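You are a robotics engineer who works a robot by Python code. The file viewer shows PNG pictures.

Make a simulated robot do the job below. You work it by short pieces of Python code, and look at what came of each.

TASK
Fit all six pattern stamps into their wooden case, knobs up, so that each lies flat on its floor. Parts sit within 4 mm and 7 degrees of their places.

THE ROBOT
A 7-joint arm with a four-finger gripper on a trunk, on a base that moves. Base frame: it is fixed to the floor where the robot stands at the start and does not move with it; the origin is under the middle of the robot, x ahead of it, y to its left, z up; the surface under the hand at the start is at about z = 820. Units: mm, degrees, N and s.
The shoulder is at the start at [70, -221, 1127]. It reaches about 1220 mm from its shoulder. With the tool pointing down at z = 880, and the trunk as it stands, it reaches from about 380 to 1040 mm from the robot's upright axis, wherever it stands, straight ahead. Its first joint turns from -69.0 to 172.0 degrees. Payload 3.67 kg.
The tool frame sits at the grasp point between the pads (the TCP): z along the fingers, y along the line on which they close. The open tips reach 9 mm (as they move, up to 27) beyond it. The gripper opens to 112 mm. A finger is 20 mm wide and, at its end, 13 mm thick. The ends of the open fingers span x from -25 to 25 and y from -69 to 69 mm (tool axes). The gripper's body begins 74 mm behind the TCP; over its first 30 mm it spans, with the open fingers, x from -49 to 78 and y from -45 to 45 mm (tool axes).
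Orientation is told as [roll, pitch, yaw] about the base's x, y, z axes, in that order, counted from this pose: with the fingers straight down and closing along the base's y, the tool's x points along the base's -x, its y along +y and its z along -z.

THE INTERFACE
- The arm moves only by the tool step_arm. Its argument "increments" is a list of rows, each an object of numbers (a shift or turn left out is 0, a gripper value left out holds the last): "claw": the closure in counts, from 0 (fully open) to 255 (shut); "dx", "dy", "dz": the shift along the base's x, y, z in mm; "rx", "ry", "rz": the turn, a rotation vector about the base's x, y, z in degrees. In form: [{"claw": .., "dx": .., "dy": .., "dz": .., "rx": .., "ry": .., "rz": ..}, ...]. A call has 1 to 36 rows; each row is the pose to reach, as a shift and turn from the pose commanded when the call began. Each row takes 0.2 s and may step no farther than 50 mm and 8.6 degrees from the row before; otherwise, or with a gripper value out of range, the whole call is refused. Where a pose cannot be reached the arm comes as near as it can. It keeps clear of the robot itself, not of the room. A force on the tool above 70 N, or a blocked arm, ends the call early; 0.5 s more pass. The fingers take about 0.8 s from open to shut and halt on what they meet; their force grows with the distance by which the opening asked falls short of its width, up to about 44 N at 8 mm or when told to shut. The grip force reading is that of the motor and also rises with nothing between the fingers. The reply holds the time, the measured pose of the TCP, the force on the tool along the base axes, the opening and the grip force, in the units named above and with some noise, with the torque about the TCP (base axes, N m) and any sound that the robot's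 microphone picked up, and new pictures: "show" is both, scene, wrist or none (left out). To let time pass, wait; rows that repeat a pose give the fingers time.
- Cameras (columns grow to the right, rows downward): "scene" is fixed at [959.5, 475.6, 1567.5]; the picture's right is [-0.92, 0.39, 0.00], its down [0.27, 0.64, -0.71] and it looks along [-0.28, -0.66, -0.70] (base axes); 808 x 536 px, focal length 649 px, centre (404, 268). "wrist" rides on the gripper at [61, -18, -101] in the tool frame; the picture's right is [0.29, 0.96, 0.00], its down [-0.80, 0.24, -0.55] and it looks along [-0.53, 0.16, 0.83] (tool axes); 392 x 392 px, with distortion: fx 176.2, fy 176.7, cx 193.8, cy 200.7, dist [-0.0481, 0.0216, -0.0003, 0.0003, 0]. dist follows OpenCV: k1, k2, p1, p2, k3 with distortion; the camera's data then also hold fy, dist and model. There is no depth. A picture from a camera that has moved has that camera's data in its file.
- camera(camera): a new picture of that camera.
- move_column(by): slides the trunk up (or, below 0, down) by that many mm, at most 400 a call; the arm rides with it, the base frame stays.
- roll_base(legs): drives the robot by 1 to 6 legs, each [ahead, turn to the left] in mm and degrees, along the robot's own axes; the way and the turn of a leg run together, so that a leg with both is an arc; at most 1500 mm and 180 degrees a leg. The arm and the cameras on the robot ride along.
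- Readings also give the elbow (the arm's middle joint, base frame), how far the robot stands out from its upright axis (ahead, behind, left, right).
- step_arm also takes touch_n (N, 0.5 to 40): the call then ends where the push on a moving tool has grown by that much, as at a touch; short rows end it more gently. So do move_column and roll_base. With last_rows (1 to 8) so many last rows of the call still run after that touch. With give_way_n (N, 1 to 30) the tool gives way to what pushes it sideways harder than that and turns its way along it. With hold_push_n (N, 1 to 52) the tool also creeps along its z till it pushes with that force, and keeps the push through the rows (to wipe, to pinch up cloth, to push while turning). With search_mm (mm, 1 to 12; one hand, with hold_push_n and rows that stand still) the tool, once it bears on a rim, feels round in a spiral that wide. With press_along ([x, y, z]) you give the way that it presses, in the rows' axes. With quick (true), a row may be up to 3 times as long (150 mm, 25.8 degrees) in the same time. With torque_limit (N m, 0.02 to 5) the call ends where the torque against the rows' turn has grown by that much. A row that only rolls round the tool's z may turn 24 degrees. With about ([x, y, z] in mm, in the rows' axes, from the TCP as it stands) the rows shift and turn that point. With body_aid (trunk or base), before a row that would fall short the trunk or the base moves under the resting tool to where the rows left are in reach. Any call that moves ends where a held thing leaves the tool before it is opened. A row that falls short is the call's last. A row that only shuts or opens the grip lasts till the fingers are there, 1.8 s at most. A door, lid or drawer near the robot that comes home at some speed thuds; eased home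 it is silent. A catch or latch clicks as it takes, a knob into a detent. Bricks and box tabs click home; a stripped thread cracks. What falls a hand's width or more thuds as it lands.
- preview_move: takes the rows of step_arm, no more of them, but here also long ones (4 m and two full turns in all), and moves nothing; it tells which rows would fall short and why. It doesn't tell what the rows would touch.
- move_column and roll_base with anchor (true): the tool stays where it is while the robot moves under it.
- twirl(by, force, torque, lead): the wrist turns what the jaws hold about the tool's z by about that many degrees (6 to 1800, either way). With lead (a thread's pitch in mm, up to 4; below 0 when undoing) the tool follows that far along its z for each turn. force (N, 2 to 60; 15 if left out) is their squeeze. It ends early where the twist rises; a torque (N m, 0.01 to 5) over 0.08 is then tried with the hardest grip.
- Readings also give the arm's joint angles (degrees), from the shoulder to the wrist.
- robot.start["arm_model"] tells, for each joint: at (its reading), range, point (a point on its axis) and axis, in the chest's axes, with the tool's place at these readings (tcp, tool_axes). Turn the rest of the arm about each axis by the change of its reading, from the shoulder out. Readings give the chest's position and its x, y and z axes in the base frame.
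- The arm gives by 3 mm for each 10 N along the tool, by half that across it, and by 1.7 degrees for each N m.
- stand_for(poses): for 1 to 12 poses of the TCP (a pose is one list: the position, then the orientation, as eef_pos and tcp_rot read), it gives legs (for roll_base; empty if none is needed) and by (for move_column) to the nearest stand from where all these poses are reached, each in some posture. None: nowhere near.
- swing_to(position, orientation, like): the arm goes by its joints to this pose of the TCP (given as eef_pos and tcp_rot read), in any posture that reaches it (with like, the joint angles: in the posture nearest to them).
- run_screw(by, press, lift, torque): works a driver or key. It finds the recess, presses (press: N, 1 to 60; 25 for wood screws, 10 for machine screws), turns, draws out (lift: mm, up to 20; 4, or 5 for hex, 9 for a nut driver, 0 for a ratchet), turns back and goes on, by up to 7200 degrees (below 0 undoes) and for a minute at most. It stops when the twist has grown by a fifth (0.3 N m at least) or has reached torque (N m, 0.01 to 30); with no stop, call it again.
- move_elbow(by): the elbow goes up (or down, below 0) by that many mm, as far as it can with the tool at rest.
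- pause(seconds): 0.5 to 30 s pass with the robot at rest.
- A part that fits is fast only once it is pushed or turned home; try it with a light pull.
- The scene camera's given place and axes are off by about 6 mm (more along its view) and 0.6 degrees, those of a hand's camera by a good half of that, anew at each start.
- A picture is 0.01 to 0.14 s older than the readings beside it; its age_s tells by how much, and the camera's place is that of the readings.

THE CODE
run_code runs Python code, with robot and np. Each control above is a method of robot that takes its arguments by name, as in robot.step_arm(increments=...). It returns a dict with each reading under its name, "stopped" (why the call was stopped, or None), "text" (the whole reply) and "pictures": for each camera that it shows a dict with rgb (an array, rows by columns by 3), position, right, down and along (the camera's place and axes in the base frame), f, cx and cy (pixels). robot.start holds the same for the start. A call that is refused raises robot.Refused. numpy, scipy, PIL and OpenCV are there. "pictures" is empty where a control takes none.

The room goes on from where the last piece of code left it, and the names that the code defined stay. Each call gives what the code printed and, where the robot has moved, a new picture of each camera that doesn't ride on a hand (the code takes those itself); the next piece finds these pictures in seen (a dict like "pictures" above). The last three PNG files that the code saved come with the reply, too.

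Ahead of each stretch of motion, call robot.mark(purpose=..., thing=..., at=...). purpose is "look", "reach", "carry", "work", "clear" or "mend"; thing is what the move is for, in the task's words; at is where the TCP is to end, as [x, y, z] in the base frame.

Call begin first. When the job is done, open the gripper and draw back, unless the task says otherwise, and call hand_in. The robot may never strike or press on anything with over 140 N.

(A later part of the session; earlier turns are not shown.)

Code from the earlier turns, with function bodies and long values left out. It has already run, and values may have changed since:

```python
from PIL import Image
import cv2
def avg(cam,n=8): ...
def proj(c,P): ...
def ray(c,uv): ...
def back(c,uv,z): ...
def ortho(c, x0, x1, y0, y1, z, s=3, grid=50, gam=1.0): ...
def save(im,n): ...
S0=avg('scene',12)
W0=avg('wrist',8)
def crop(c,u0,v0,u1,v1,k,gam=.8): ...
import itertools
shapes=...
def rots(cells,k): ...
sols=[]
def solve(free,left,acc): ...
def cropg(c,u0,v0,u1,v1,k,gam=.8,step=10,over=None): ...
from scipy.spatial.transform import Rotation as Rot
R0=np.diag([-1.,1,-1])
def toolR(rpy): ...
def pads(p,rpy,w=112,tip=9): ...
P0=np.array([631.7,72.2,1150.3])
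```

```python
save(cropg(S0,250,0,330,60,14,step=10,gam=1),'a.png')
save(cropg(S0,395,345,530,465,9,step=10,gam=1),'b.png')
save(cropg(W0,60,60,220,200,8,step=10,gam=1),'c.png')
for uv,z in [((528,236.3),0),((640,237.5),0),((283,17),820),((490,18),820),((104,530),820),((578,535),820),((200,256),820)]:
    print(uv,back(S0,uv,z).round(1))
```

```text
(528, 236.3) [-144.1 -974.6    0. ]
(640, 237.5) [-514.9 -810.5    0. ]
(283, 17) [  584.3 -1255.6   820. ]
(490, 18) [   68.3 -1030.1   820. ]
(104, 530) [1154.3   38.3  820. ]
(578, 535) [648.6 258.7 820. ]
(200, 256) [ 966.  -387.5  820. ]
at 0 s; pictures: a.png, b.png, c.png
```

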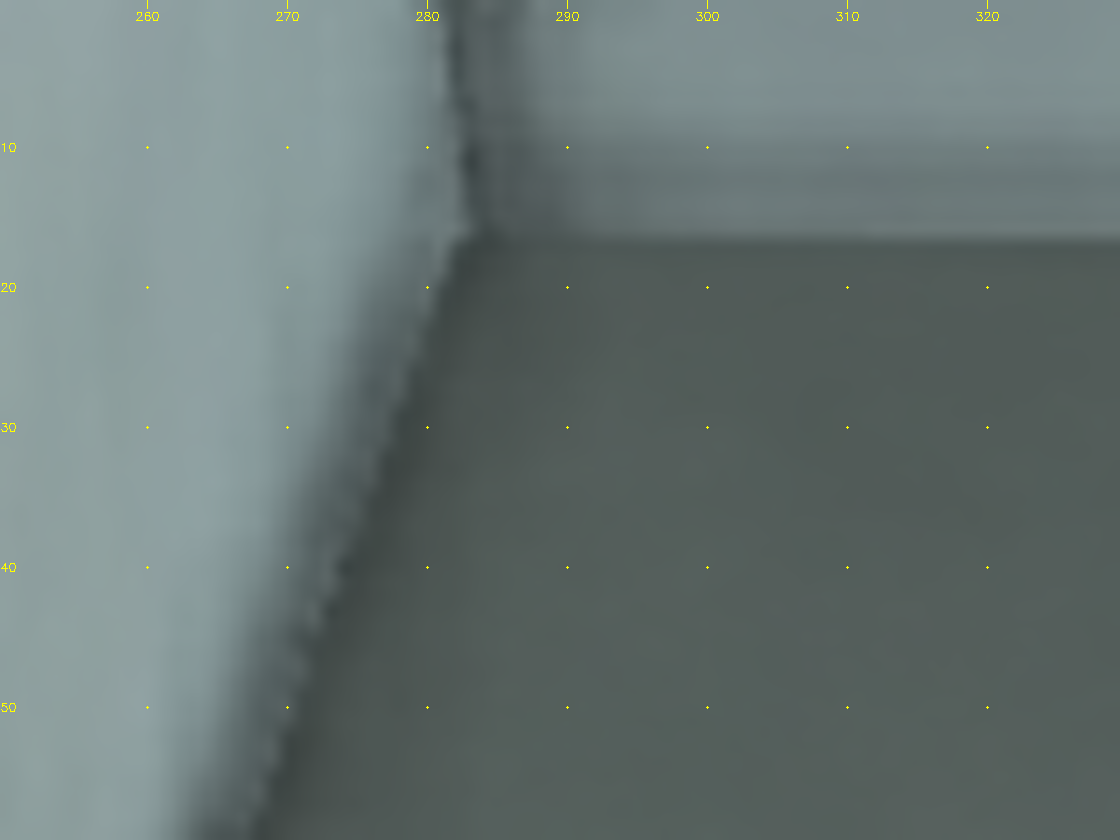

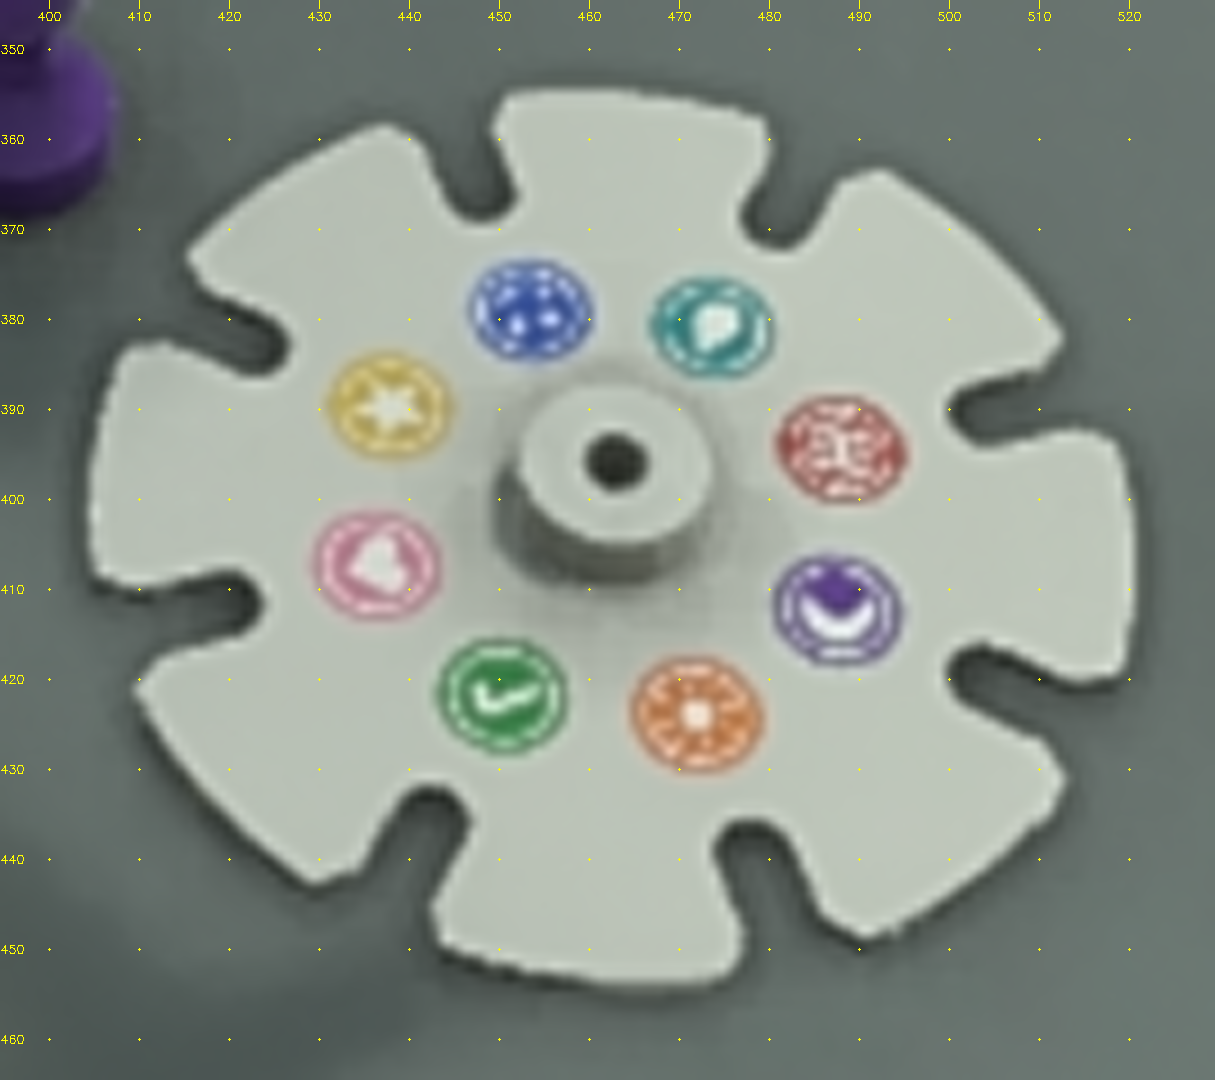

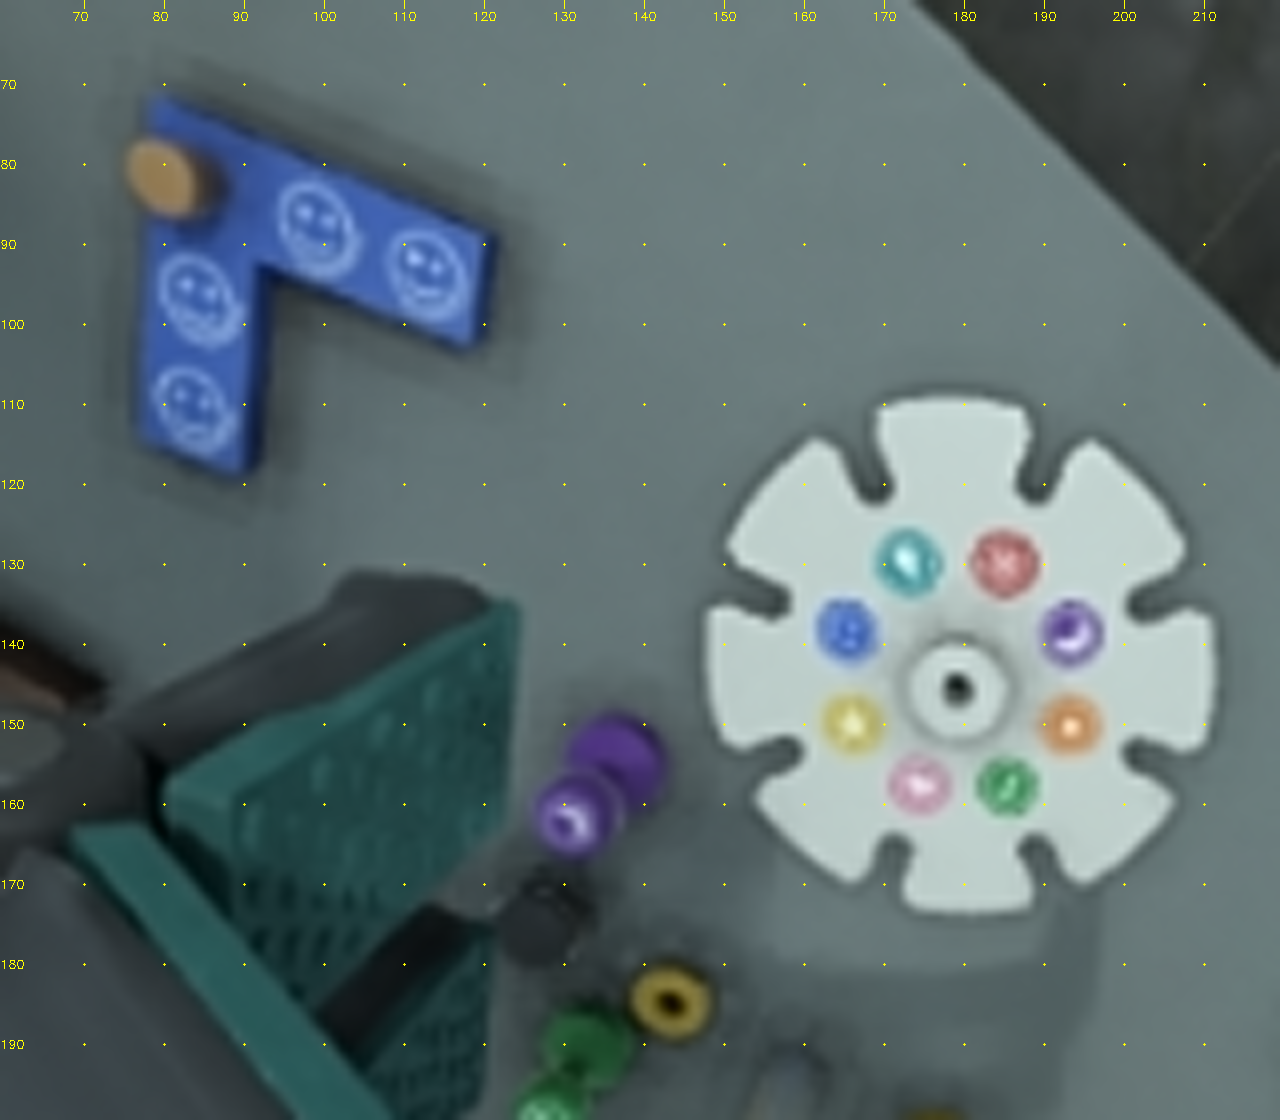

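```python
from scipy.optimize import least_squares
from scipy.ndimage import map_coordinates
src='''
CELLS={'blue':[(0,0),(0,1),(0,2),(1,0),(2,0)],'pink':[(-1,0),(0,0),(1,0),(1,-1)],'yellow':[(-1,0),(0,0),(1,0),(0,1)],
'orange':[(-.5,-.5),(.5,-.5),(-.5,.5),(.5,.5)],'green':[(-1,0),(0,0),(1,0)],'purple':[(0,0),(0,1),(1,0)]}
POLY={'blue':[(-.5,-.5),(2.5,-.5),(2.5,.5),(.5,.5),(.5,2.5),(-.5,2.5)],
'pink':[(-1.5,-.5),(.5,-.5),(.5,-1.5),(1.5,-1.5),(1.5,.5),(-1.5,.5)],
'yellow':[(-1.5,-.5),(1.5,-.5),(1.5,.5),(.5,.5),(.5,1.5),(-.5,1.5),(-.5,.5),(-1.5,.5)],
'orange':[(-1,-1),(1,-1),(1,1),(-1,1)],'green':[(-1.5,-.5),(1.5,-.5),(1.5,.5),(-1.5,.5)],
'purple':[(-.5,-.5),(1.5,-.5),(1.5,.5),(.5,.5),(.5,1.5),(-.5,1.5)]}
GOAL={'green':(0,1,-90),'purple':(1,3,180),'yellow':(2,1,180),'orange':(2.5,2.5,0),'pink':(4,2,90),'blue':(5,0,90)}
def Rz(a):
    a=np.radians(a);return np.array([[np.cos(a),-np.sin(a),0],[np.sin(a),np.cos(a),0],[0,0,1]])
def inset(poly,p,g):
    V=np.array(poly,float)*p; d=np.roll(V,-1,0)-V; d/=np.linalg.norm(d,axis=1)[:,None]
    n=np.stack([-d[:,1],d[:,0]],1); return V+g*(n+np.roll(n,1,0))
def fixcam(c,d):
    R=np.stack([c['right'],c['down'],c['along']],1)
    U,_,Vt=np.linalg.svd(R);R=U@Vt
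    q=dict(c); q['position']=c['position']+R@d[:3]; R=R@Rot.from_rotvec(np.radians(d[3:6])).as_matrix()
    q['right'],q['down'],q['along']=R.T; return q
def Z(V,z): return np.c_[V,np.full(len(V),z)]
def closed(V): return np.vstack([V,V[:1]])
def circ(r,z,n=24): a=np.arange(n)*2*np.pi/n; return np.c_[r*np.cos(a),r*np.sin(a),np.full(n,z)]
'''
exec(src)
pts_s=[(453.5,379.06),(473.7,380.9),(488.06,394.5),(487.6,412.3),(472.06,423.8),(450.3,421.8),(436.4,407.3),(437.8,389.6),(462.9,395.7)]
pts_w=[(165.4,138.25),(173.1,129.75),(185.1,130),(193.4,138.6),(193.25,150.1),(185.4,157.9),(174.4,157.6),(166.1,150),(179.1,145.5)]
def tri(obs):
    A=np.zeros((3,3));b=np.zeros(3)
    for c,uv in obs:
        d=ray(c,np.array(uv,float));d/=np.linalg.norm(d);M=np.eye(3)-np.outer(d,d);A+=M;b+=M@c['position']
    X=np.linalg.solve(A,b);return X,[np.round(proj(c,X)-uv,1) for c,uv in obs]
for a,b in zip(pts_s,pts_w): X,e=tri([(S0,a),(W0,b)]); print(X.round(1),e)
save(np.hstack([cropg(S0,395,255,475,320,8),cropg(S0,280,300,345,365,8)]),'a.png')
save(cropg(S0,180,360,325,495,8),'b.png')
save(np.hstack([cropg(W0,0,90,80,210,8),cropg(W0,120,160,190,280,8)]),'c.png')
```

```text
[690.1  18.3 838.4] [array([1.6, 0.9]), array([-0.9,  0.5])]
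[666.5  31.4 838.8] [array([1.2, 0.6]), array([-0.7,  0.4])]
[659.1  57.7 838.2] [array([0.9, 0.3]), array([-0.5,  0.3])]
[672.1  81.  836.4] [array([0.8, 0.3]), array([-0.4,  0.3])]
[698.4  88.3 835.5] [array([1. , 0.4]), array([-0.5,  0.3])]
[722.7  75.  835.4] [array([1.4, 0.7]), array([-0.7,  0.4])]
[729.9  48.7 835.7] [array([1.6, 0.9]), array([-0.9,  0.5])]
[716.8  25.3 837.5] [array([1.7, 1. ]), array([-1. ,  0.5])]
[694.1  52.7 847.9] [array([1.4, 0.7]), array([-0.8,  0.4])]
at 0 s; pictures: a.png, b.png, c.png
```

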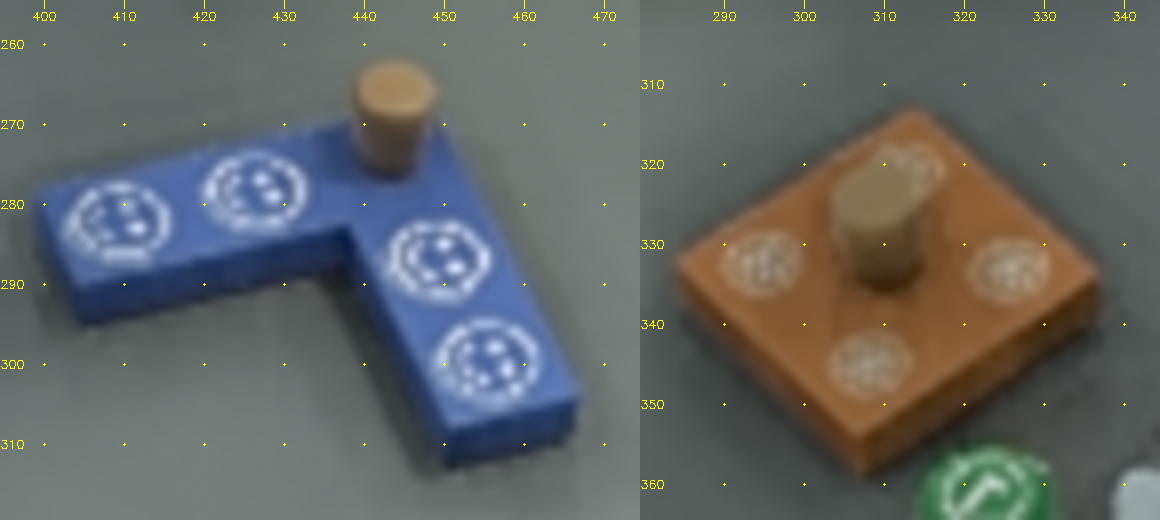

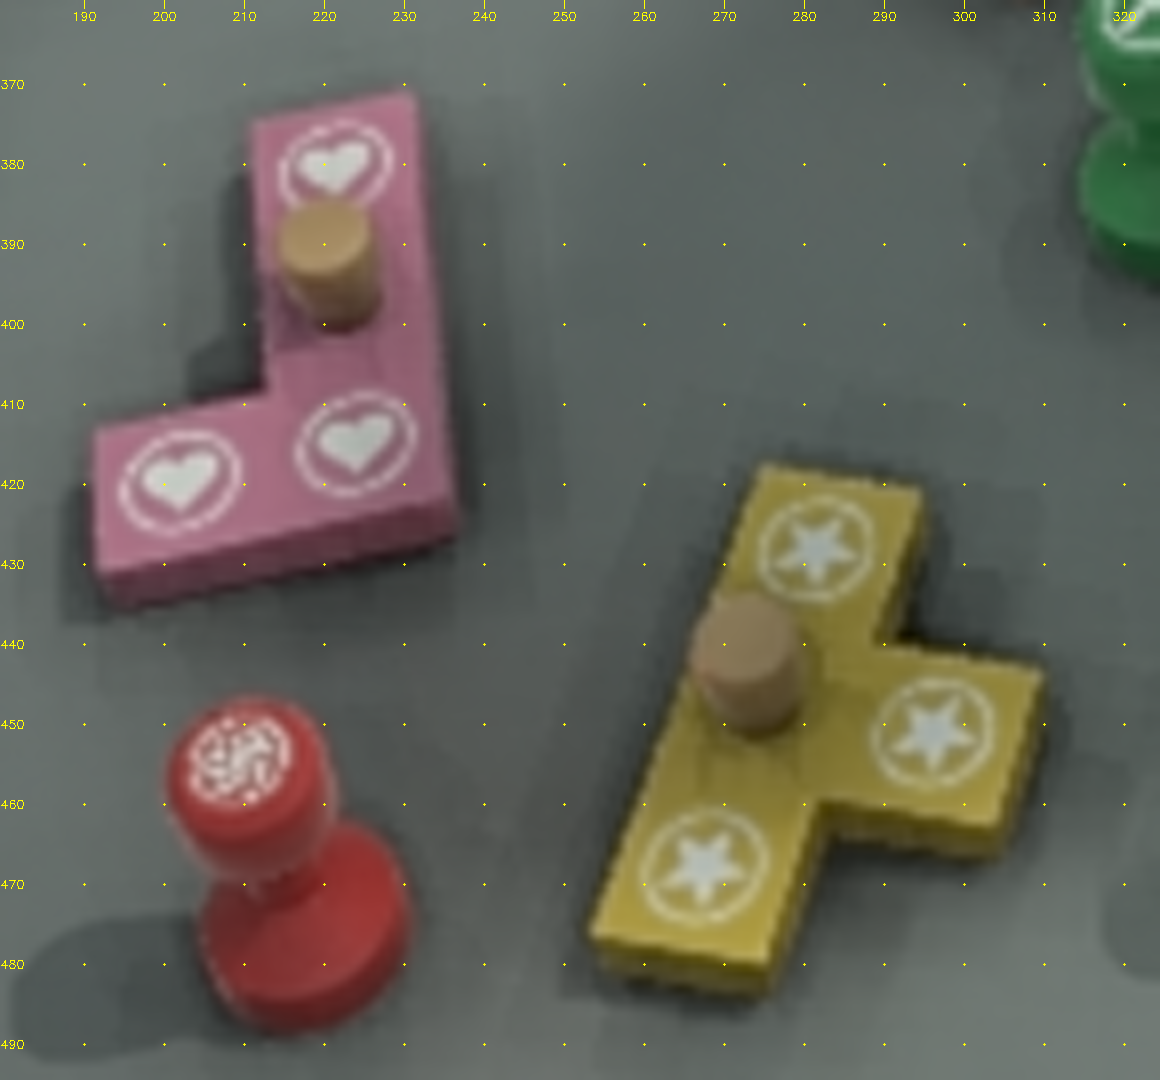

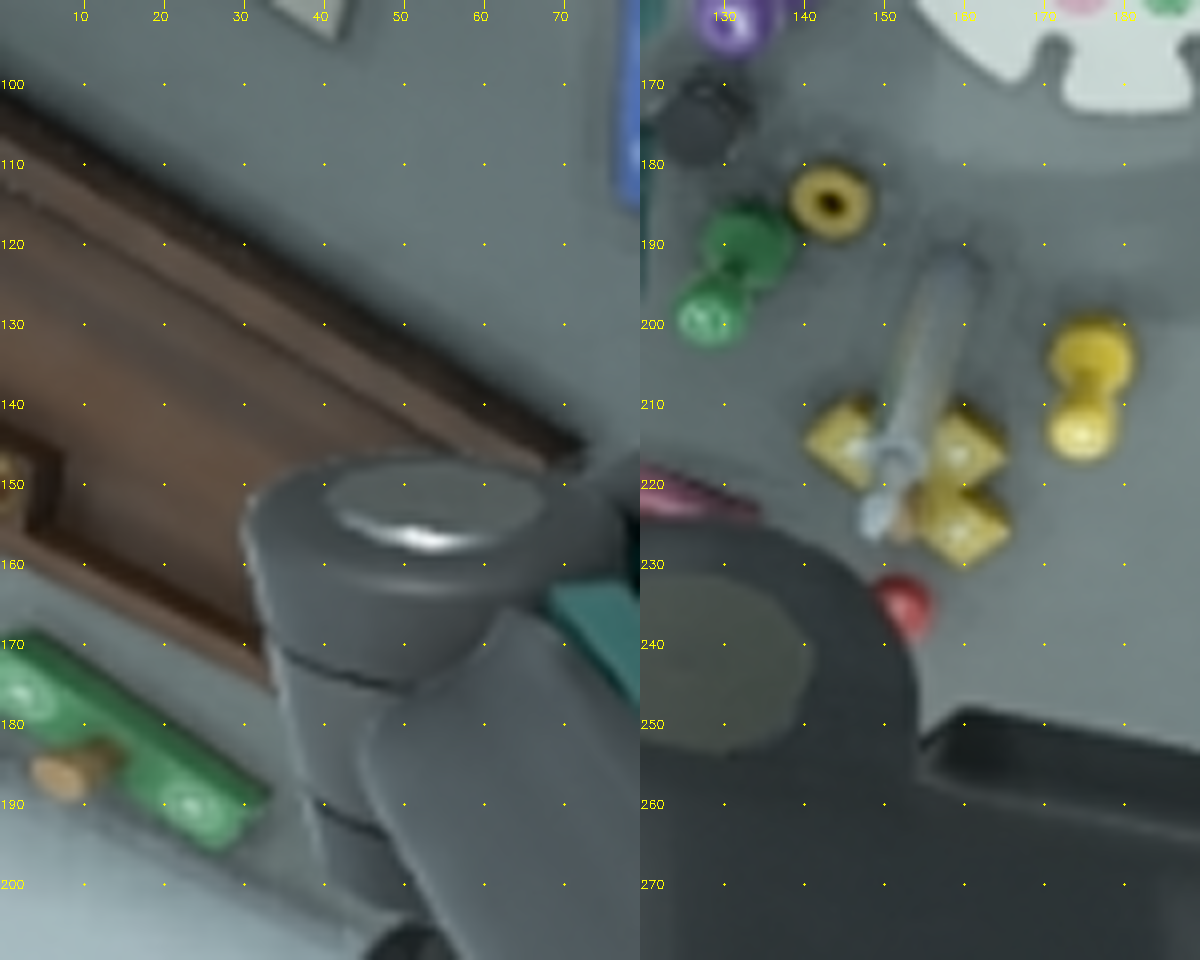

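```python
# parameters: name -> [value, prior mean, prior sigma]
PAR={}
def addp(n,v,s): PAR[n]=[np.atleast_1d(np.array(v,float)),np.atleast_1d(np.array(v,float)),np.atleast_1d(np.array(s,float))*np.ones(np.size(v))]
addp('ds',np.zeros(6),[4,4,7,.45,.45,.45]); addp('dw',np.zeros(6),[2.5,2.5,4,.3,.3,.3])
addp('zt',825,10); addp('h',11,3); addp('p',28,2); addp('g',1.2,1); addp('hk',22,5); addp('rk',7.5,2)
addp('blue',[620,-170,-6],[30,30,20]);addp('pink',[990,-75,82],[30,30,20]);addp('yellow',[943,20,58],[30,30,20])
addp('orange',[846,-135,19],[30,30,20]);addp('green',[921,-378,54],[30,30,20]);addp('purple',[670,-780,0],[50,50,20])
addp('case',[793,-335,68.5],[30,30,10]); addp('ci',[84.5,56.5],3); addp('cw',11,3); addp('ch',20,5); addp('cf',7,4); addp('cb',[0,0],1.5)
addp('wheel',[690,50,0,32.5,5,12],[20,20,30,5,3,5]); addp('pad',[56,9],[2,2])
def val(): return {k:v[0] for k,v in PAR.items()}
def onobj(q,n,L,z0=None):
    x,y,a=q[n][:3]; return np.asarray(L,float)@Rz(a).T+[x,y,q['zt'][0] if z0 is None else z0]
VIEWS={'S0':(S0,'ds'),'W0':(W0,'dw')}
def cam(q,v): c,k=VIEWS[v]; return fixcam(c,q[k])
OBS=[] # (view, fn(q)->Nx3, uv, normals or None, sigma, tag)
def sym(n,cs): return lambda q: onobj(q,n,[(a*q['p'][0],b*q['p'][0],q['h'][0]) for a,b in cs])
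def knob(n): return lambda q: onobj(q,n,[(0,0,q['h'][0]+q['hk'][0])])
def add(v,f,uv,s=.35,tag='pt',nrm=None): OBS.append((v,f,np.array(uv,float).reshape(-1,2),nrm,s,tag))
add('S0',sym('blue',[(2,0),(1,0),(0,1),(0,2)]),[(409.1,282.25),(426.4,278.25),(449.25,287),(455.4,299.6)])
add('W0',sym('blue',[(2,0),(1,0),(0,1),(0,2)]),[(83.75,110.75),(84.5,97),(99,88.25),(112.9,93.75)])
add('S0',knob('blue'),(443.9,265.5));add('W0',knob('blue'),(79.9,81.75))
add('S0',sym('pink',[(-1,0),(1,0),(1,-1)]),[(221.5,380.75),(224,415),(202.1,419.75)]);add('S0',knob('pink'),(220,388.9))
add('S0',sym('yellow',[(-1,0),(0,1),(1,0)]),[(281.5,428.1),(296.1,451.1),(267.5,467.9)]);add('S0',knob('yellow'),(272.5,439.1))
add('W0',sym('yellow',[(0,1),(1,0)]),[(159.25,216.25),(159.5,226)])
add('S0',sym('green',[(-1,0),(1,0)]),[(232.25,232.25),(218.2,254.5)]);add('S0',knob('green'),(223.25,234.5))
add('W0',sym('green',[(-1,0),(1,0)]),[(2.25,176),(23.5,190.25)]);add('W0',knob('green'),(7,186.75))
add('S0',sym('purple',[(1,0),(0,1)]),[(287.25,100.5),(304.1,103.3)],.6);add('S0',knob('purple'),(298.9,89))
add('S0',lambda q:onobj(q,'orange',Z(inset(POLY['orange'],q['p'][0],q['g'][0]),q['h'][0])),[(313.5,312.9),(284.1,332.1),(307.25,353.5),(336.9,333.25)],.5);add('S0',knob('orange'),(308.9,324.1))
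def rect(a,b): return np.array([(-a,-b),(a,-b),(a,b),(-a,b)],float)
add('S0',lambda q:onobj(q,'case',Z(rect(*(q['ci']+q['cw'][0])),q['ch'][0])),[(273,202.5),(258,280.5),(345.8,279.5),(350,201.7)],.5)
add('S0',lambda q:onobj(q,'case',Z(rect(*(q['ci']+q['cw'][0])),0))[1:3],[(259.8,289.5),(345.8,288.3)],.5)
add('S0',lambda q:onobj(q,'case',Z(rect(*q['ci']),q['ch'][0])),[(279.2,207),(266.5,275.5),(338.1,274),(343,206.3)],.5)
def wheel(q):
    x,y,a,r,z,z2=q['wheel'];an=np.radians(a-90-45*np.arange(8))
    return np.vstack([np.c_[x+r*np.cos(an),y+r*np.sin(an),np.full(8,q['zt'][0]+z)],[x,y,q['zt'][0]+z+z2]])
add('S0',wheel,pts_s,.25);add('W0',wheel,pts_w,.25)
def padpts(L): return lambda q: np.array([(x,s*q['pad'][0],q['pad'][1]) for x,s in L])@R0.T+P0
add('S0',padpts([(-25,-1),(-5,-1),(5,-1),(25,-1),(-25,1)]),[(500.1,191.4),(516.75,187.1),(524.9,185.4),(541,180.75),(558,261.4)],.8,'pad')
add('W0',padpts([(25,-1),(25,1),(5,1),(-5,1),(-25,1)]),[(124.5,135.1),(278.25,179.75),(264.75,200.25),(259,210.75),(248,227.5)],1.0,'pad')
def resid(q,obs):
    cs={};out=[]
    for v,f,uv,nr,s,tag in obs:
        if v not in cs: cs[v]=cam(q,v)
        e=proj(cs[v],f(q))-uv
        out.append((e.ravel() if nr is None else (e*nr).sum(1))/s)
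    return out
def fit(free=None,obs=None,verbose=True):
    obs=OBS if obs is None else obs
    free=list(PAR) if free is None else free
    x0=np.concatenate([PAR[k][0] for k in free]); idx=np.cumsum([0]+[len(PAR[k][0]) for k in free])
    mu=np.concatenate([PAR[k][1] for k in free]); sg=np.concatenate([PAR[k][2] for k in free])
    def F(x):
        q=val(); q.update({k:x[idx[i]:idx[i+1]] for i,k in enumerate(free)})
        r=np.concatenate(resid(q,obs)); r=np.sign(r)*np.sqrt(4*np.log1p(r*r/4))
        return np.concatenate([r,(x-mu)/sg])
    r=least_squares(F,x0,x_scale=np.minimum(sg,1),max_nfev=25)
    sd=np.sqrt(np.diag(np.linalg.inv(r.jac.T@r.jac)))
    for i,k in enumerate(free):
        PAR[k][0]=r.x[idx[i]:idx[i+1]]
        if verbose: print(k,PAR[k][0].round(2),'+-',sd[idx[i]:idx[i+1]].round(2))
    return r
np.set_printoptions(suppress=True,linewidth=150)
r=fit()
for o,e in zip(OBS,resid(val(),OBS)): print(o[0],o[5],(e*o[4]).round(1))
```

```text
ds [ 0.87  1.05  4.13 -0.52 -0.15 -0.27] +- [2.17 2.15 5.   0.15 0.17 0.16]
dw [-0.02  0.98 -8.32  0.03 -0.24  0.11] +- [0.6  1.04 1.73 0.19 0.17 0.16]
zt [821.14] +- [3.98]
h [13.67] +- [2.12]
p [27.88] +- [0.26]
g [0.98] +- [0.3]
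hk [19.63] +- [0.4]
rk [7.5] +- [2.]
blue [ 624.02 -163.23   -5.32] +- [1.13 2.38 0.43]
pink [990.6  -68.34  81.93] +- [3.07 2.12 0.57]
yellow [945.89  29.91  57.23] +- [2.62 1.52 0.58]
orange [ 851.28 -130.03   21.2 ] +- [2.08 2.29 0.64]
green [ 925.61 -367.36   54.1 ] +- [3.02 4.22 0.85]
purple [ 681.84 -769.22    3.16] +- [3.02 7.57 2.75]
case [ 799.27 -319.64   68.51] +- [2.22 4.07 0.25]
ci [83.32 55.71] +- [0.85 0.58]
cw [11.84] +- [0.46]
ch [19.75] +- [0.98]
cf [7.] +- [4.]
cb [ 0. -0.] +- [1.5 1.5]
wheel [695.63  51.94  -6.59  36.75   2.34  11.88] +- [0.97 0.92 0.26 0.31 2.1  0.61]
pad [56.5 10.5] +- [0.57 1.63]
S0 pt [ 0.2 -0.1 -0.1  0.1 -0.1 -0.1  0.1  0. ]
W0 pt [-0.1 -0.2 -0.1 -0.1  0.2 -0.2 -0.  -0. ]
S0 pt [-0.3  0.3]
W0 pt [-0.   0.2]
S0 pt [ 0.1 -0.2  0.1  0.1 -0.   0. ]
S0 pt [-0.1  0. ]
S0 pt [ 0.  -0.   0.1 -0.1 -0.1 -0.1]
S0 pt [-0.1  0.1]
W0 pt [-0.1  0.1  0.1  0. ]
S0 pt [0.1 0.  0.  0.1]
S0 pt [-0.1 -0.1]
W0 pt [-0.   0.   0.2 -0. ]
W0 pt [-0.1 -0. ]
S0 pt [ 0.2 -0.3  0.1  0.1]
S0 pt [-0.1  0.1]
S0 pt [ 0.  -0.   0.1  0.2 -0.1  0.3 -0.2 -0.1]
S0 pt [ 0.1 -0.2]
S0 pt [ 0.   0.2 -0.1  0.2 -0.4  0.   0.1  0.1]
S0 pt [ 0.1 -0.   0.3 -0. ]
S0 pt [-0.2 -0.1  0.1 -0.4 -0.   0.2  0.  -0.2]
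S0 pt [-0.1 -0.   0.1  0.  -0.  -0.1 -0.  -0.  -0.1  0.1  0.1 -0.1 -0.1 -0.   0.1  0.1  0.1  0.1]
W0 pt [-0.1  0.1 -0.   0.  -0.  -0.1  0.   0.   0.1  0.   0.  -0.1  0.   0.  -0.  -0.1  0.1  0.2]
S0 pad [-0.1  0.4 -0.1  0.1  0.  -0.4  0.2 -0.1  0.1 -0.2]
W0 pad [ 0.1 -0.2 -0.3 -0.1  0.1  0.7 -0.1 -0.3  0.3  0.2]
at 0 s; pictures: none, as the robot has not moved
```

```python
q=val(); cS=cam(q,'S0'); zt=q['zt'][0]
A=back(cS,(283,17),zt);B=back(cS,(104,530),zt);print('wall',A,B, back(cS,(200,256),zt))
er=(B-A)/np.linalg.norm(B-A); nw=np.array([er[1],-er[0],0]); print(er,nw,np.degrees(np.arctan2(er[1],er[0])))
for n in list(CELLS)+['case']: print(n,'wall dist',((A[:2]-q[n][:2])@nw[:2]).round(1))
def onplane(c,uv,P,n): d=ray(c,np.array(uv,float)); return c['position']+d*((P-c['position'])@n)/(d@n)
b0=back(cS,(503,246.5),zt+3); print('board foot',b0); T=onplane(cS,(417,112.5),b0,er); print('board top',T,'wall dist',(A-T)@nw)
b1=back(cS,(389.5,249),zt+2); b2=back(cS,(388.5,115),zt+2); print('plate',b1,b2, 'far top', T+er*((b2-b1)@er), proj(cS,T+er*((b2-b1)@er)))
print('pole',tri([(cS,(343,360.5)),(cam(q,'W0'),(149,224.3))]))
print('green rs',tri([(cS,(322.8,360.8)),(cam(q,'W0'),(127.6,199.8))]))
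print('yellow rs',tri([(cS,(347,445)),(cam(q,'W0'),(174.5,214))]))
for n,uv in dict(orange=(220,292),red=(209.3,454),pink=(300.5,170),teal=(361,171.5),blue=(369.5,299.5),purple=(396.3,335.3)).items(): print(n,back(cS,uv,zt+58).round(0))
print('black',back(cS,(354,355),zt+25))
save(cropg(S0,380,0,520,260,4,step=20),'a.png')
cW=cam(q,'W0'); print('wrist cam',(cW['position']-P0)@R0)
# wall line as seen by wrist cam
save(cropg(W0,0,150,120,280,8,over=[np.linspace(A,B,40)[22:]]),'b.png')
save(cropg(S0,90,200,260,536,4,step=20,gam=.7,over=[np.array([B+er*k]) for k in range(-700,0,50)]),'c.png')
```

```text
wall [  603.23437928 -1204.81179611   821.13585434] [1154.1955568    49.07348223  821.13585434] [ 970.12036817 -368.23281469  821.13585434]
[0.40228079 0.91551634 0.        ] [ 0.91551634 -0.40228079  0.        ] 66.27916070230472
blue wall dist 400.0
pink wall dist 102.5
yellow wall dist 183.0
orange wall dist 205.3
green wall dist 41.8
purple wall dist 103.3
case wall dist 176.6
board foot [ 498.67807684 -193.80659661  824.13585434]
board top [ 633.88375892 -253.21640314 1077.44546094] wall dist 354.7485383216516
plate [ 675.70876471 -261.89435321  823.13585434] [ 524.21599222 -647.42587966  823.13585434] far top [ 467.37851566 -632.15140221 1077.44546094] [417.9994027   -7.46915637]
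pole (array([846.72041294,  28.69371219, 960.33610115]), [array([0.4, 0.4]), array([-0.2,  0.1])])
green rs (array([856.34136199, -43.10926607, 877.40436019]), [array([-0.1, -0.1]), array([ 0.1, -0. ])])
yellow rs (array([867.16327179,  84.67761807, 876.38328429]), [array([-0.1, -0.1]), array([ 0., -0.])])
orange [ 956. -216.  879.]
red [1019.   36.  879.]
pink [ 767. -455.  879.]
teal [ 670. -410.  879.]
blue [ 762. -120.  879.]
purple [752. -44. 879.]
black [808.88286258 -59.43373964 846.13585434]
wrist cam [  63.81849803  -20.71376117 -107.57704119]
at 0 s; pictures: a.png, b.png, c.png
```

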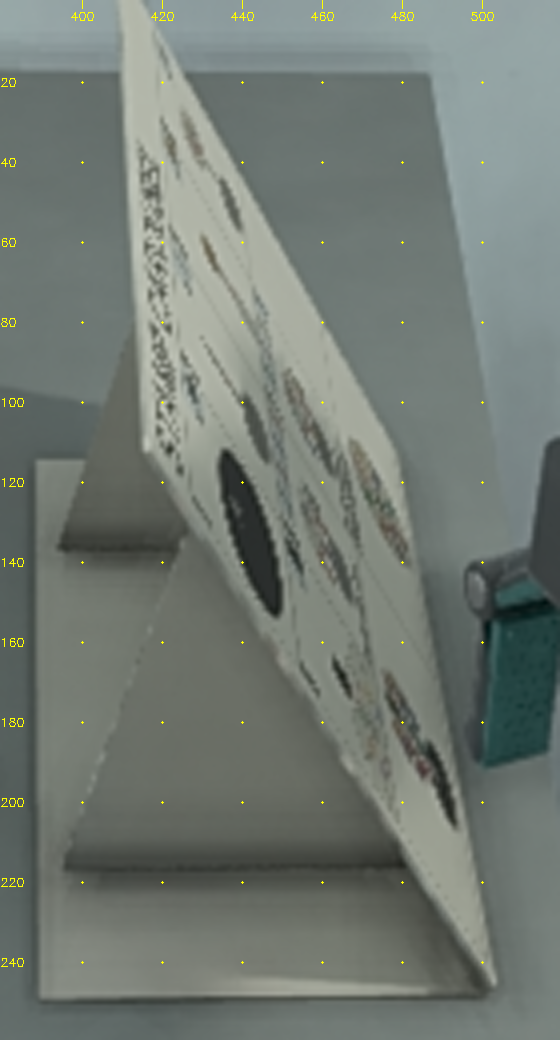

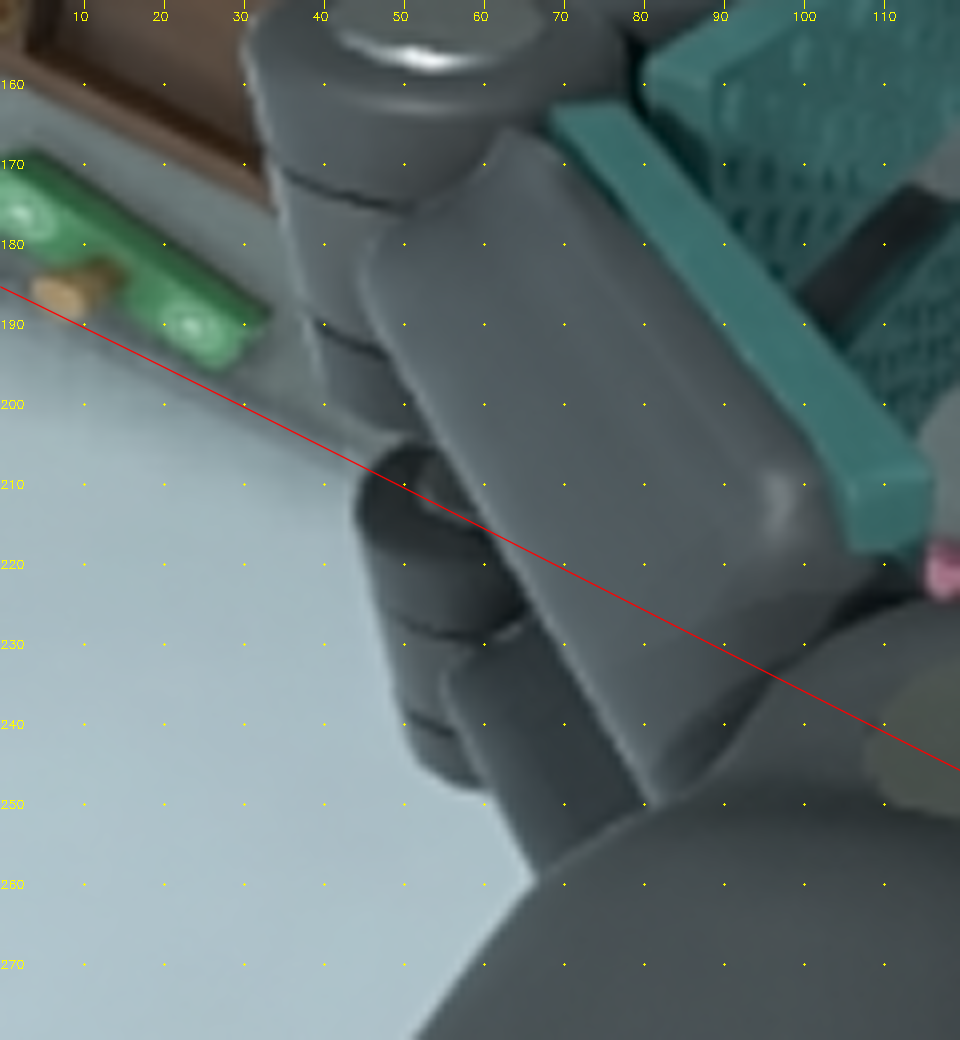

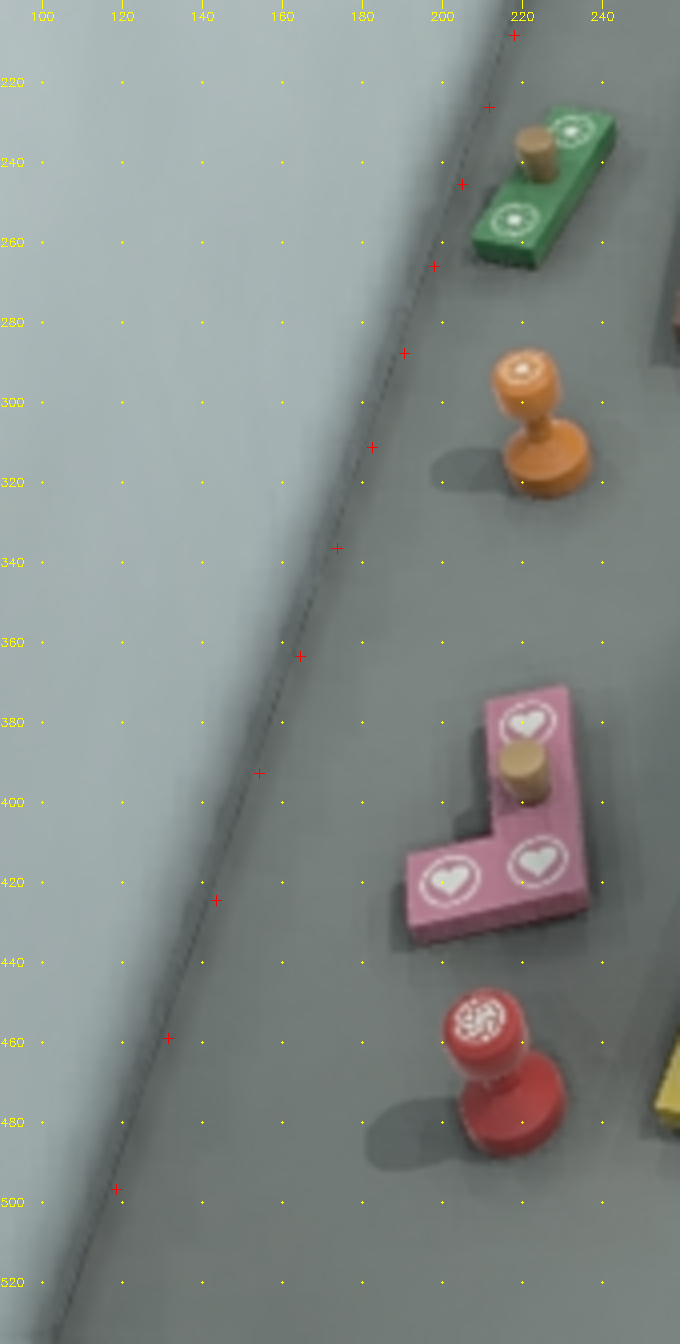

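```python
from scipy.spatial.transform import Slerp
from scipy.interpolate import PchipInterpolator
CMD={'p':P0.copy(),'R':Rot.identity(),'claw':0}
LAST=robot.start
def ori(yaw,tilt=0):
    # tilt: about the closing axis; + leans the hand's top toward the camera side (tool +x)
    return Rot.from_euler('z',yaw,degrees=True)*Rot.from_euler('y',-tilt,degrees=True)
def plan(wps,vmax=42,wmax=8.0,nmin=3,start=None):
    """wps: list of (xyz, yaw, tilt, claw) ; start=(xyz,yaw,tilt,claw). smooth spline, eased."""
    W=np.array([np.r_[w[0],w[1],w[2],w[3]] for w in [start]+wps],float)
    d=np.diff(W,axis=0); L=np.maximum(np.maximum(np.linalg.norm(d[:,:3],axis=1)/vmax,np.hypot(d[:,3],d[:,4])/wmax),.2)
    s=np.r_[0,np.cumsum(L)]; f=PchipInterpolator(s,W,axis=0)
    ss=np.linspace(0,s[-1],2000); Q=f(ss); dq=np.diff(Q,axis=0)
    c=np.r_[0,np.cumsum(np.maximum(np.maximum(np.linalg.norm(dq[:,:3],axis=1)/vmax,np.hypot(dq[:,3],dq[:,4])/wmax),1e-9))]
    n=max(nmin,int(np.ceil(c[-1])))
    while True:
        v=np.minimum(np.minimum((np.arange(n)+.8)/2.0,(n-np.arange(n)-.4)/2.5),1)
        if c[-1]/v.sum()<=1: break
        n+=1
    t=np.cumsum(v)/v.sum()*c[-1]
    return f(np.interp(t,c,ss))
STATE=[P0.copy(),0.,0.,0.]
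def torows(Q,st):
    R_0=ori(st[1],st[2]); rows=[]
    for w in Q:
        rv=np.degrees((ori(w[3],w[4])*R_0.inv()).as_rotvec()); d=w[:3]-st[0]
        rows.append(dict(dx=float(d[0]),dy=float(d[1]),dz=float(d[2]),rx=float(rv[0]),ry=float(rv[1]),rz=float(rv[2]),claw=int(round(w[5]))))
    return rows
def show(r): print({k:r[k] for k in ('stopped','t','eef_pos','tcp_rot','contact_force','ft_torque','width','grasp_force','joint angles','elbow','chest position') if k in r}); 
def go(wps,vmax=42,wmax=8.0,nmin=3,hold=0,**kw):
    global LAST
    Q=plan(wps,vmax,wmax,nmin,start=STATE); Q=np.vstack([Q]+[Q[-1:]]*hold)
    assert len(Q)<=36,len(Q)
    r=robot.step_arm(increments=torows(Q,STATE),**kw); LAST=r
    STATE[:]=[Q[-1,:3].copy(),Q[-1,3],Q[-1,4],Q[-1,5]]
    print(len(Q),'rows'); print(r['text'])
    return r
def prev(wps):
    Q=[np.r_[w[0],w[1],w[2],w[3]] for w in wps]
    return robot.preview_move(increments=torows(Q,STATE))['text']
print(prev([([626,-100,1020],-70,0,150),([624,-163,920],-110,0,175),([624,-163,863],-110,0,175),([700,-200,980],-30,0,175),([860,-270,900],54,0,175),([946,30,980],80,0,175),([946,30,863],80,0,175),([880,-200,950],0,0,175),([800,-340,870],-89,0,175),([991,-68,863],-40,0,175),([800,-280,870],36,0,175),([682,-769,863],35,0,175),([925,-367,863],-24,10,175),([785,-390,870],-99,10,175)]))
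```

```text
every row is in reach
at 0 s; pictures: scene
```

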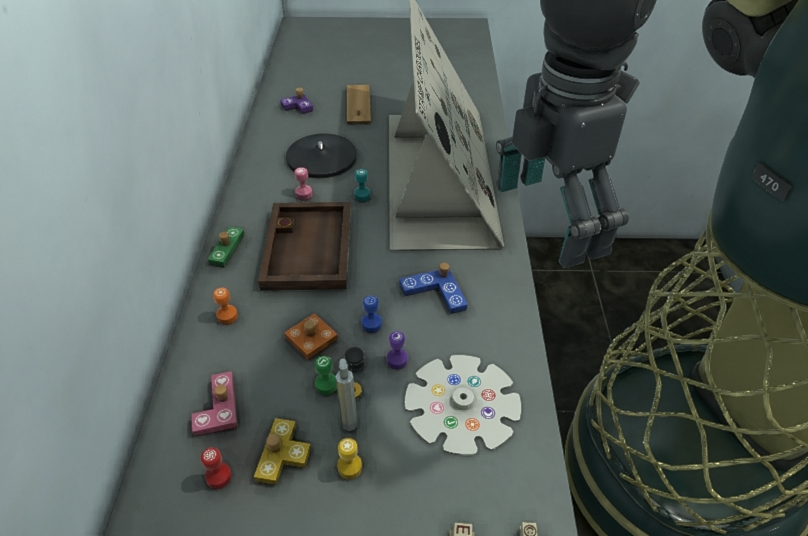

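```python
def symfit(uvf,uvn):
    f=lambda x: np.r_[proj(cS,[x[0],72.2-x[1],x[2]])-uvf,proj(cS,[x[0],72.2+x[1],x[2]])-uvn]
    r=least_squares(f,[680,20,1240]); return (r.x-[631.7,0,1150.3]).round(1),r.fun.round(1)
print('back box',symfit((512,143),(529,159.5)))
robot.mark(purpose='reach',thing='blue pattern stamp',at=[624,-163,863])
r=go([([630,-75,1030],-75,0,150),([626,-158,925],-110,0,175)],hold=1)
def snap(name,n=6):
    c=avg('wrist',n); VIEWS[name]=(c,'dw'); c['tcp']=np.array(LAST['eef_pos']); c['rpy']=np.array(LAST['tcp_rot']); c['width']=LAST['width']; return c
def snaps(name,n=6):
    c=avg('scene',n); VIEWS[name]=(c,'ds'); return c
W1=snap('W1'); S1=snaps('S1')
def outline(q,n,z0=None):
    V=inset(POLY[n],q['p'][0],q['g'][0]); h=q['h'][0]
    dens=lambda V: np.vstack([np.linspace(a,b,6) for a,b in zip(V,np.roll(V,-1,0))])
    return [onobj(q,n,Z(dens(V),h),z0),closed(onobj(q,n,circ(q['rk'][0],h+q['hk'][0]),z0))]
def caseout(q):
    dens=lambda V: np.vstack([np.linspace(a,b,10) for a,b in zip(V,np.roll(V,-1,0))])
    return [onobj(q,'case',Z(dens(rect(*q['ci'])),q['ch'][0])),onobj(q,'case',Z(dens(rect(*(q['ci']+q['cw'][0]))),q['ch'][0]))]
q=val()
def infront(c,Ls): return [L for L in Ls if ((L-c['position'])@c['along']).min()>20]
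def wview(v,names,box=(0,0,392,300),k=3,extra=[],gam=.8):
    q=val(); c=cam(q,v); Ls=sum([caseout(q) if n=='case' else outline(q,n) for n in names],[])+extra
    return cropg(c,*box,k,step=20,over=infront(c,Ls),gam=gam)
save(wview('W1',['blue','case','orange']),'a.png')
```

```text
back box (array([46.6, 14.2, 82.5]), array([ 0.4, -0.4, -0.4,  0.4]))
17 rows
t: 3.8
eef_pos: [626.4, -159.6, 925.4]
tcp_rot: [0.3, 0.1, -109.9]
contact_force: [0.0, 0.4, -0.5]
ft_torque: [0.03, 0.03, 0.01]
width: 36.0
grasp_force: 0.1
joint angles: [149.3, -11.6, 0.1, 120.6, 20.4, -29.5, 97.9]
elbow: [362.8, -116.6, 1545.5]
joints allow a turn about the tool's z of: [10.0, -350.0]
trunk travel left (down, up): [-575.0, 265.0]
robot x, y, heading: [-1.1, -1.6, -0.0]
stands out: [689.0, 280.0, 300.0, 301.0]
chest position: [-1.6, 0.6, 1126.9]
chest axes: [[1.0, 0.0, 0.0001], [0.0, 1.0, 0.0002], [-0.0001, -0.0002, 1.0]]
at 4 s; pictures: scene, a.png
```

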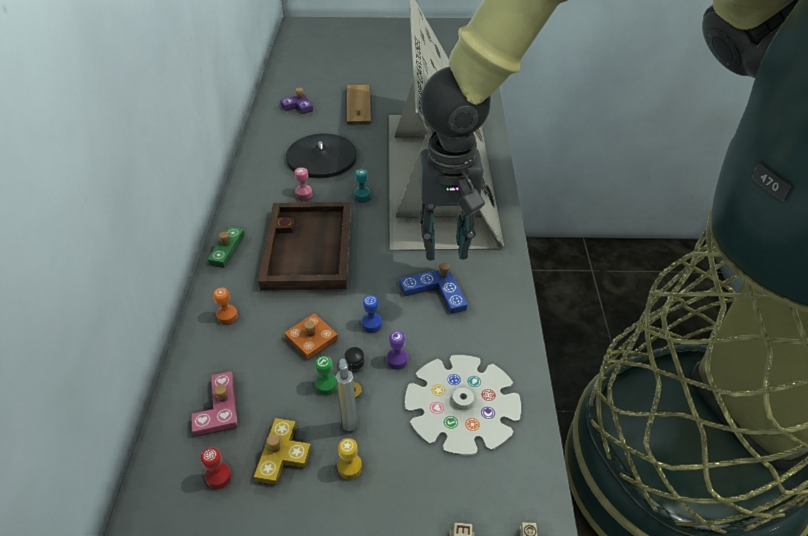

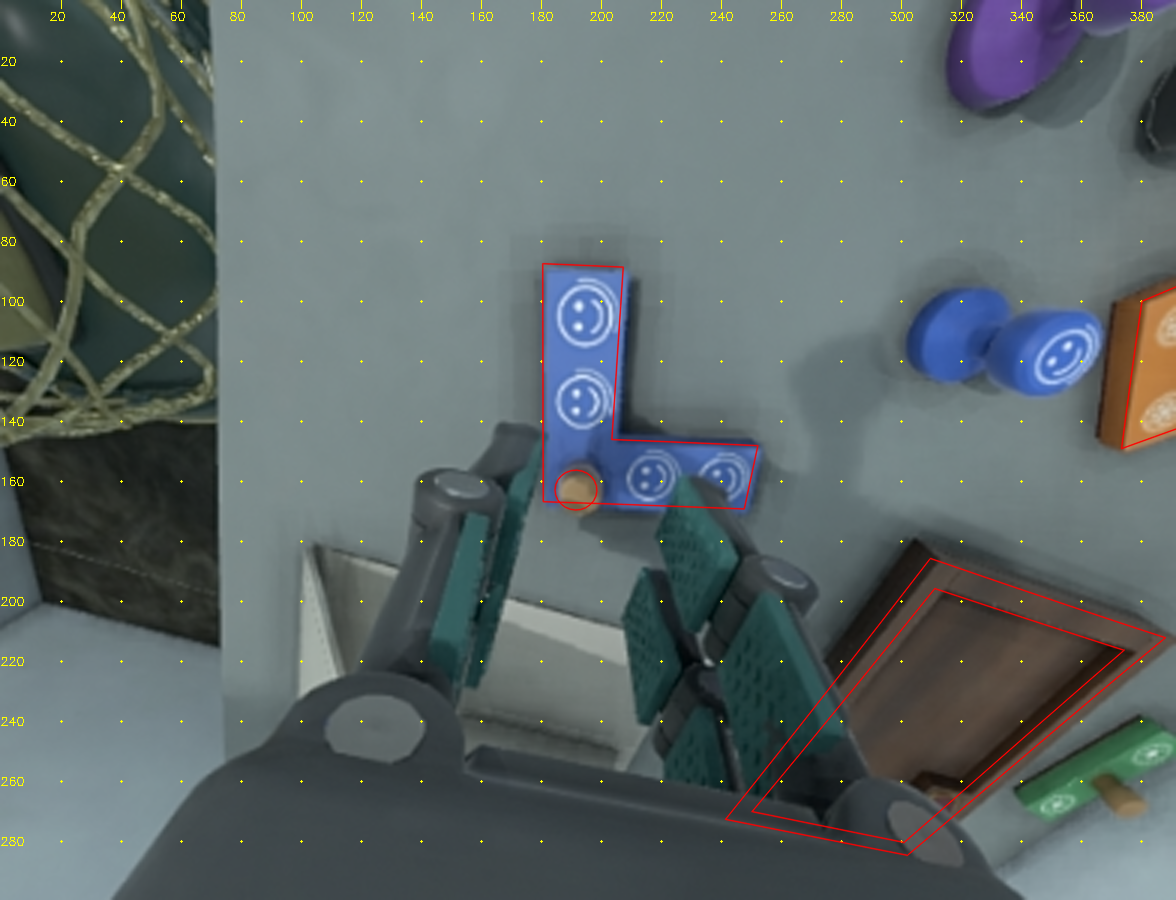

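```python
def samp(c,uv):
    im=c['rgb']; return np.stack([map_coordinates(im[...,k],[uv[...,1],uv[...,0]],order=3,mode='nearest') for k in range(3)],-1)
def prep(c):
    if 'up' not in c: c['up']=cv2.resize(np.asarray(c['rgb'],np.float32),None,fx=4,fy=4,interpolation=cv2.INTER_CUBIC)
    return c['up']
def samp(c,uv):
    im=c['up']; u=(uv[...,0]+.5)*4-.5; v=(uv[...,1]+.5)*4-.5
    return np.stack([map_coordinates(im[...,k],[v,u],order=1,mode='nearest') for k in range(3)],-1)
def ringpt(v,f,rad=9.6,rng=2.5,mask=None):
    """f(q)-> centre 1x3 ; returns measured centre pixel"""
    prep(VIEWS[v][0]); q=val(); c=cam(q,v); C=f(q)[0]
    ring=circ(1,0,72)
    def sc(x):
        s=[]
        for dr in (0,-1.4,1.4):
            uv=proj(c,C+[x[0],x[1],0]+ring*(x[2]+dr)); s.append(samp(c,uv).min(1))
        t=s[0]-.5*(s[1]+s[2])
        if mask is not None: t=t[~mask(proj(c,C+ring*rad))]
        return -t.mean() if len(t) else 0
    g=np.arange(-rng,rng+.01,.5); best=min((sc([a,b,rad]),a,b) for a in g for b in g)
    from scipy.optimize import minimize
    r=minimize(sc,[best[1],best[2],rad],method='Nelder-Mead',options=dict(xatol=.01,fatol=.01,initial_simplex=np.array([best[1],best[2],rad])+np.vstack([np.zeros(3),.3*np.eye(3)])))
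    return proj(c,C+[r.x[0],r.x[1],0]),r.x.round(2),round(-r.fun,1)
def edges(v,f,segs,rng=2.5,step=4.,mask=None,ming=6,ends=.12,s=.5,tag='e'):
    """f(q)->Kx3 vertices, segs: list of (i,j) ; adds edge observations"""
    prep(VIEWS[v][0]); q=val(); c=cam(q,v); V=f(q); I=[];J=[];T=[];UV=[];N=[]
    H,W=c['rgb'].shape[:2]
    for sg in segs:
        i,j=sg[:2]; t0,t1=sg[2:] if len(sg)>2 else (0,1)
        if min((V[[i,j]]-c['position'])@c['along'])<15: continue
        L=np.linalg.norm(np.diff(proj(c,V[[i,j]]),axis=0)); m=min(2.5/max(L,1),.4)
        n=int(max(1,L*(t1-t0)/step))
        for t in np.linspace(t0+m,t1-m,n+2)[1:-1] if n<3 else np.linspace(t0+m,t1-m,n):
            a,b=proj(c,[V[i]+(V[j]-V[i])*t,V[i]+(V[j]-V[i])*(t+.01)]); d=(b-a)/np.linalg.norm(b-a); nr=np.array([-d[1],d[0]])
            if not(3<a[0]<W-4 and 3<a[1]<H-4): continue
            if mask is not None and mask(np.array([a,a+2*nr,a-2*nr])).any(): continue
            o=np.arange(-rng-.5,rng+.51,.1)
            pr=samp(c,a+o[:,None,None]*nr+np.linspace(-1.5,1.5,5)[None,:,None]*d).mean(1)
            gr=np.linalg.norm(pr[10:]-pr[:-10],axis=1); k=gr.argmax()
            if k in(0,len(gr)-1) or gr[k]<ming: continue
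            I.append(i);J.append(j);T.append(t);UV.append(a+o[k+5]*nr);N.append(nr)
    if not I: return None
    I,J,T=np.array(I),np.array(J),np.array(T)[:,None]
    def g(q): V=f(q); return V[I]+(V[J]-V[I])*T
    return (v,g,np.array(UV),np.array(N),s,tag)
def polymask(*polys):
    m=np.zeros((600,900),np.uint8)
    for p_ in polys: cv2.fillPoly(m,[np.array(p_,np.int32)],1)
    return lambda uv: m[np.clip(np.round(uv[...,1]).astype(int),0,599),np.clip(np.round(uv[...,0]).astype(int),0,899)]>0
mW1=polymask([(222,156),(232,156),(250,180),(275,190),(275,215),(295,255),(335,290),(200,300),(205,190)])
for cs in [(0,1),(0,2),(1,0),(2,0)]:
    f=sym('blue',[cs]); uv,x,sc=ringpt('W1',f,mask=mW1); print(cs,uv.round(2),x,sc); add('W1',f,uv,.25 if cs!=(2,0) else .4)
save(cropg(W1,165,80,265,180,10),'a.png'); save(cropg(W1,270,170,392,290,9,gam=.6),'b.png'); save(cropg(S1,405,180,490,290,10,gam=.7,over=pads(W1['tcp'],W1['rpy'],36,26)),'c.png')
```

```text
(0, 1) [194.83 132.81] [ 2.54 -1.14  9.85] 26.7
(0, 2) [195.7  104.02] [ 2.29 -1.04  9.74] 31.0
(1, 0) [217.57 158.34] [ 2.54 -1.08  9.79] 27.7
(2, 0) [239.88 159.93] [ 1.24 -1.83  8.72] 32.2
at 4 s; pictures: a.png, b.png, c.png
```

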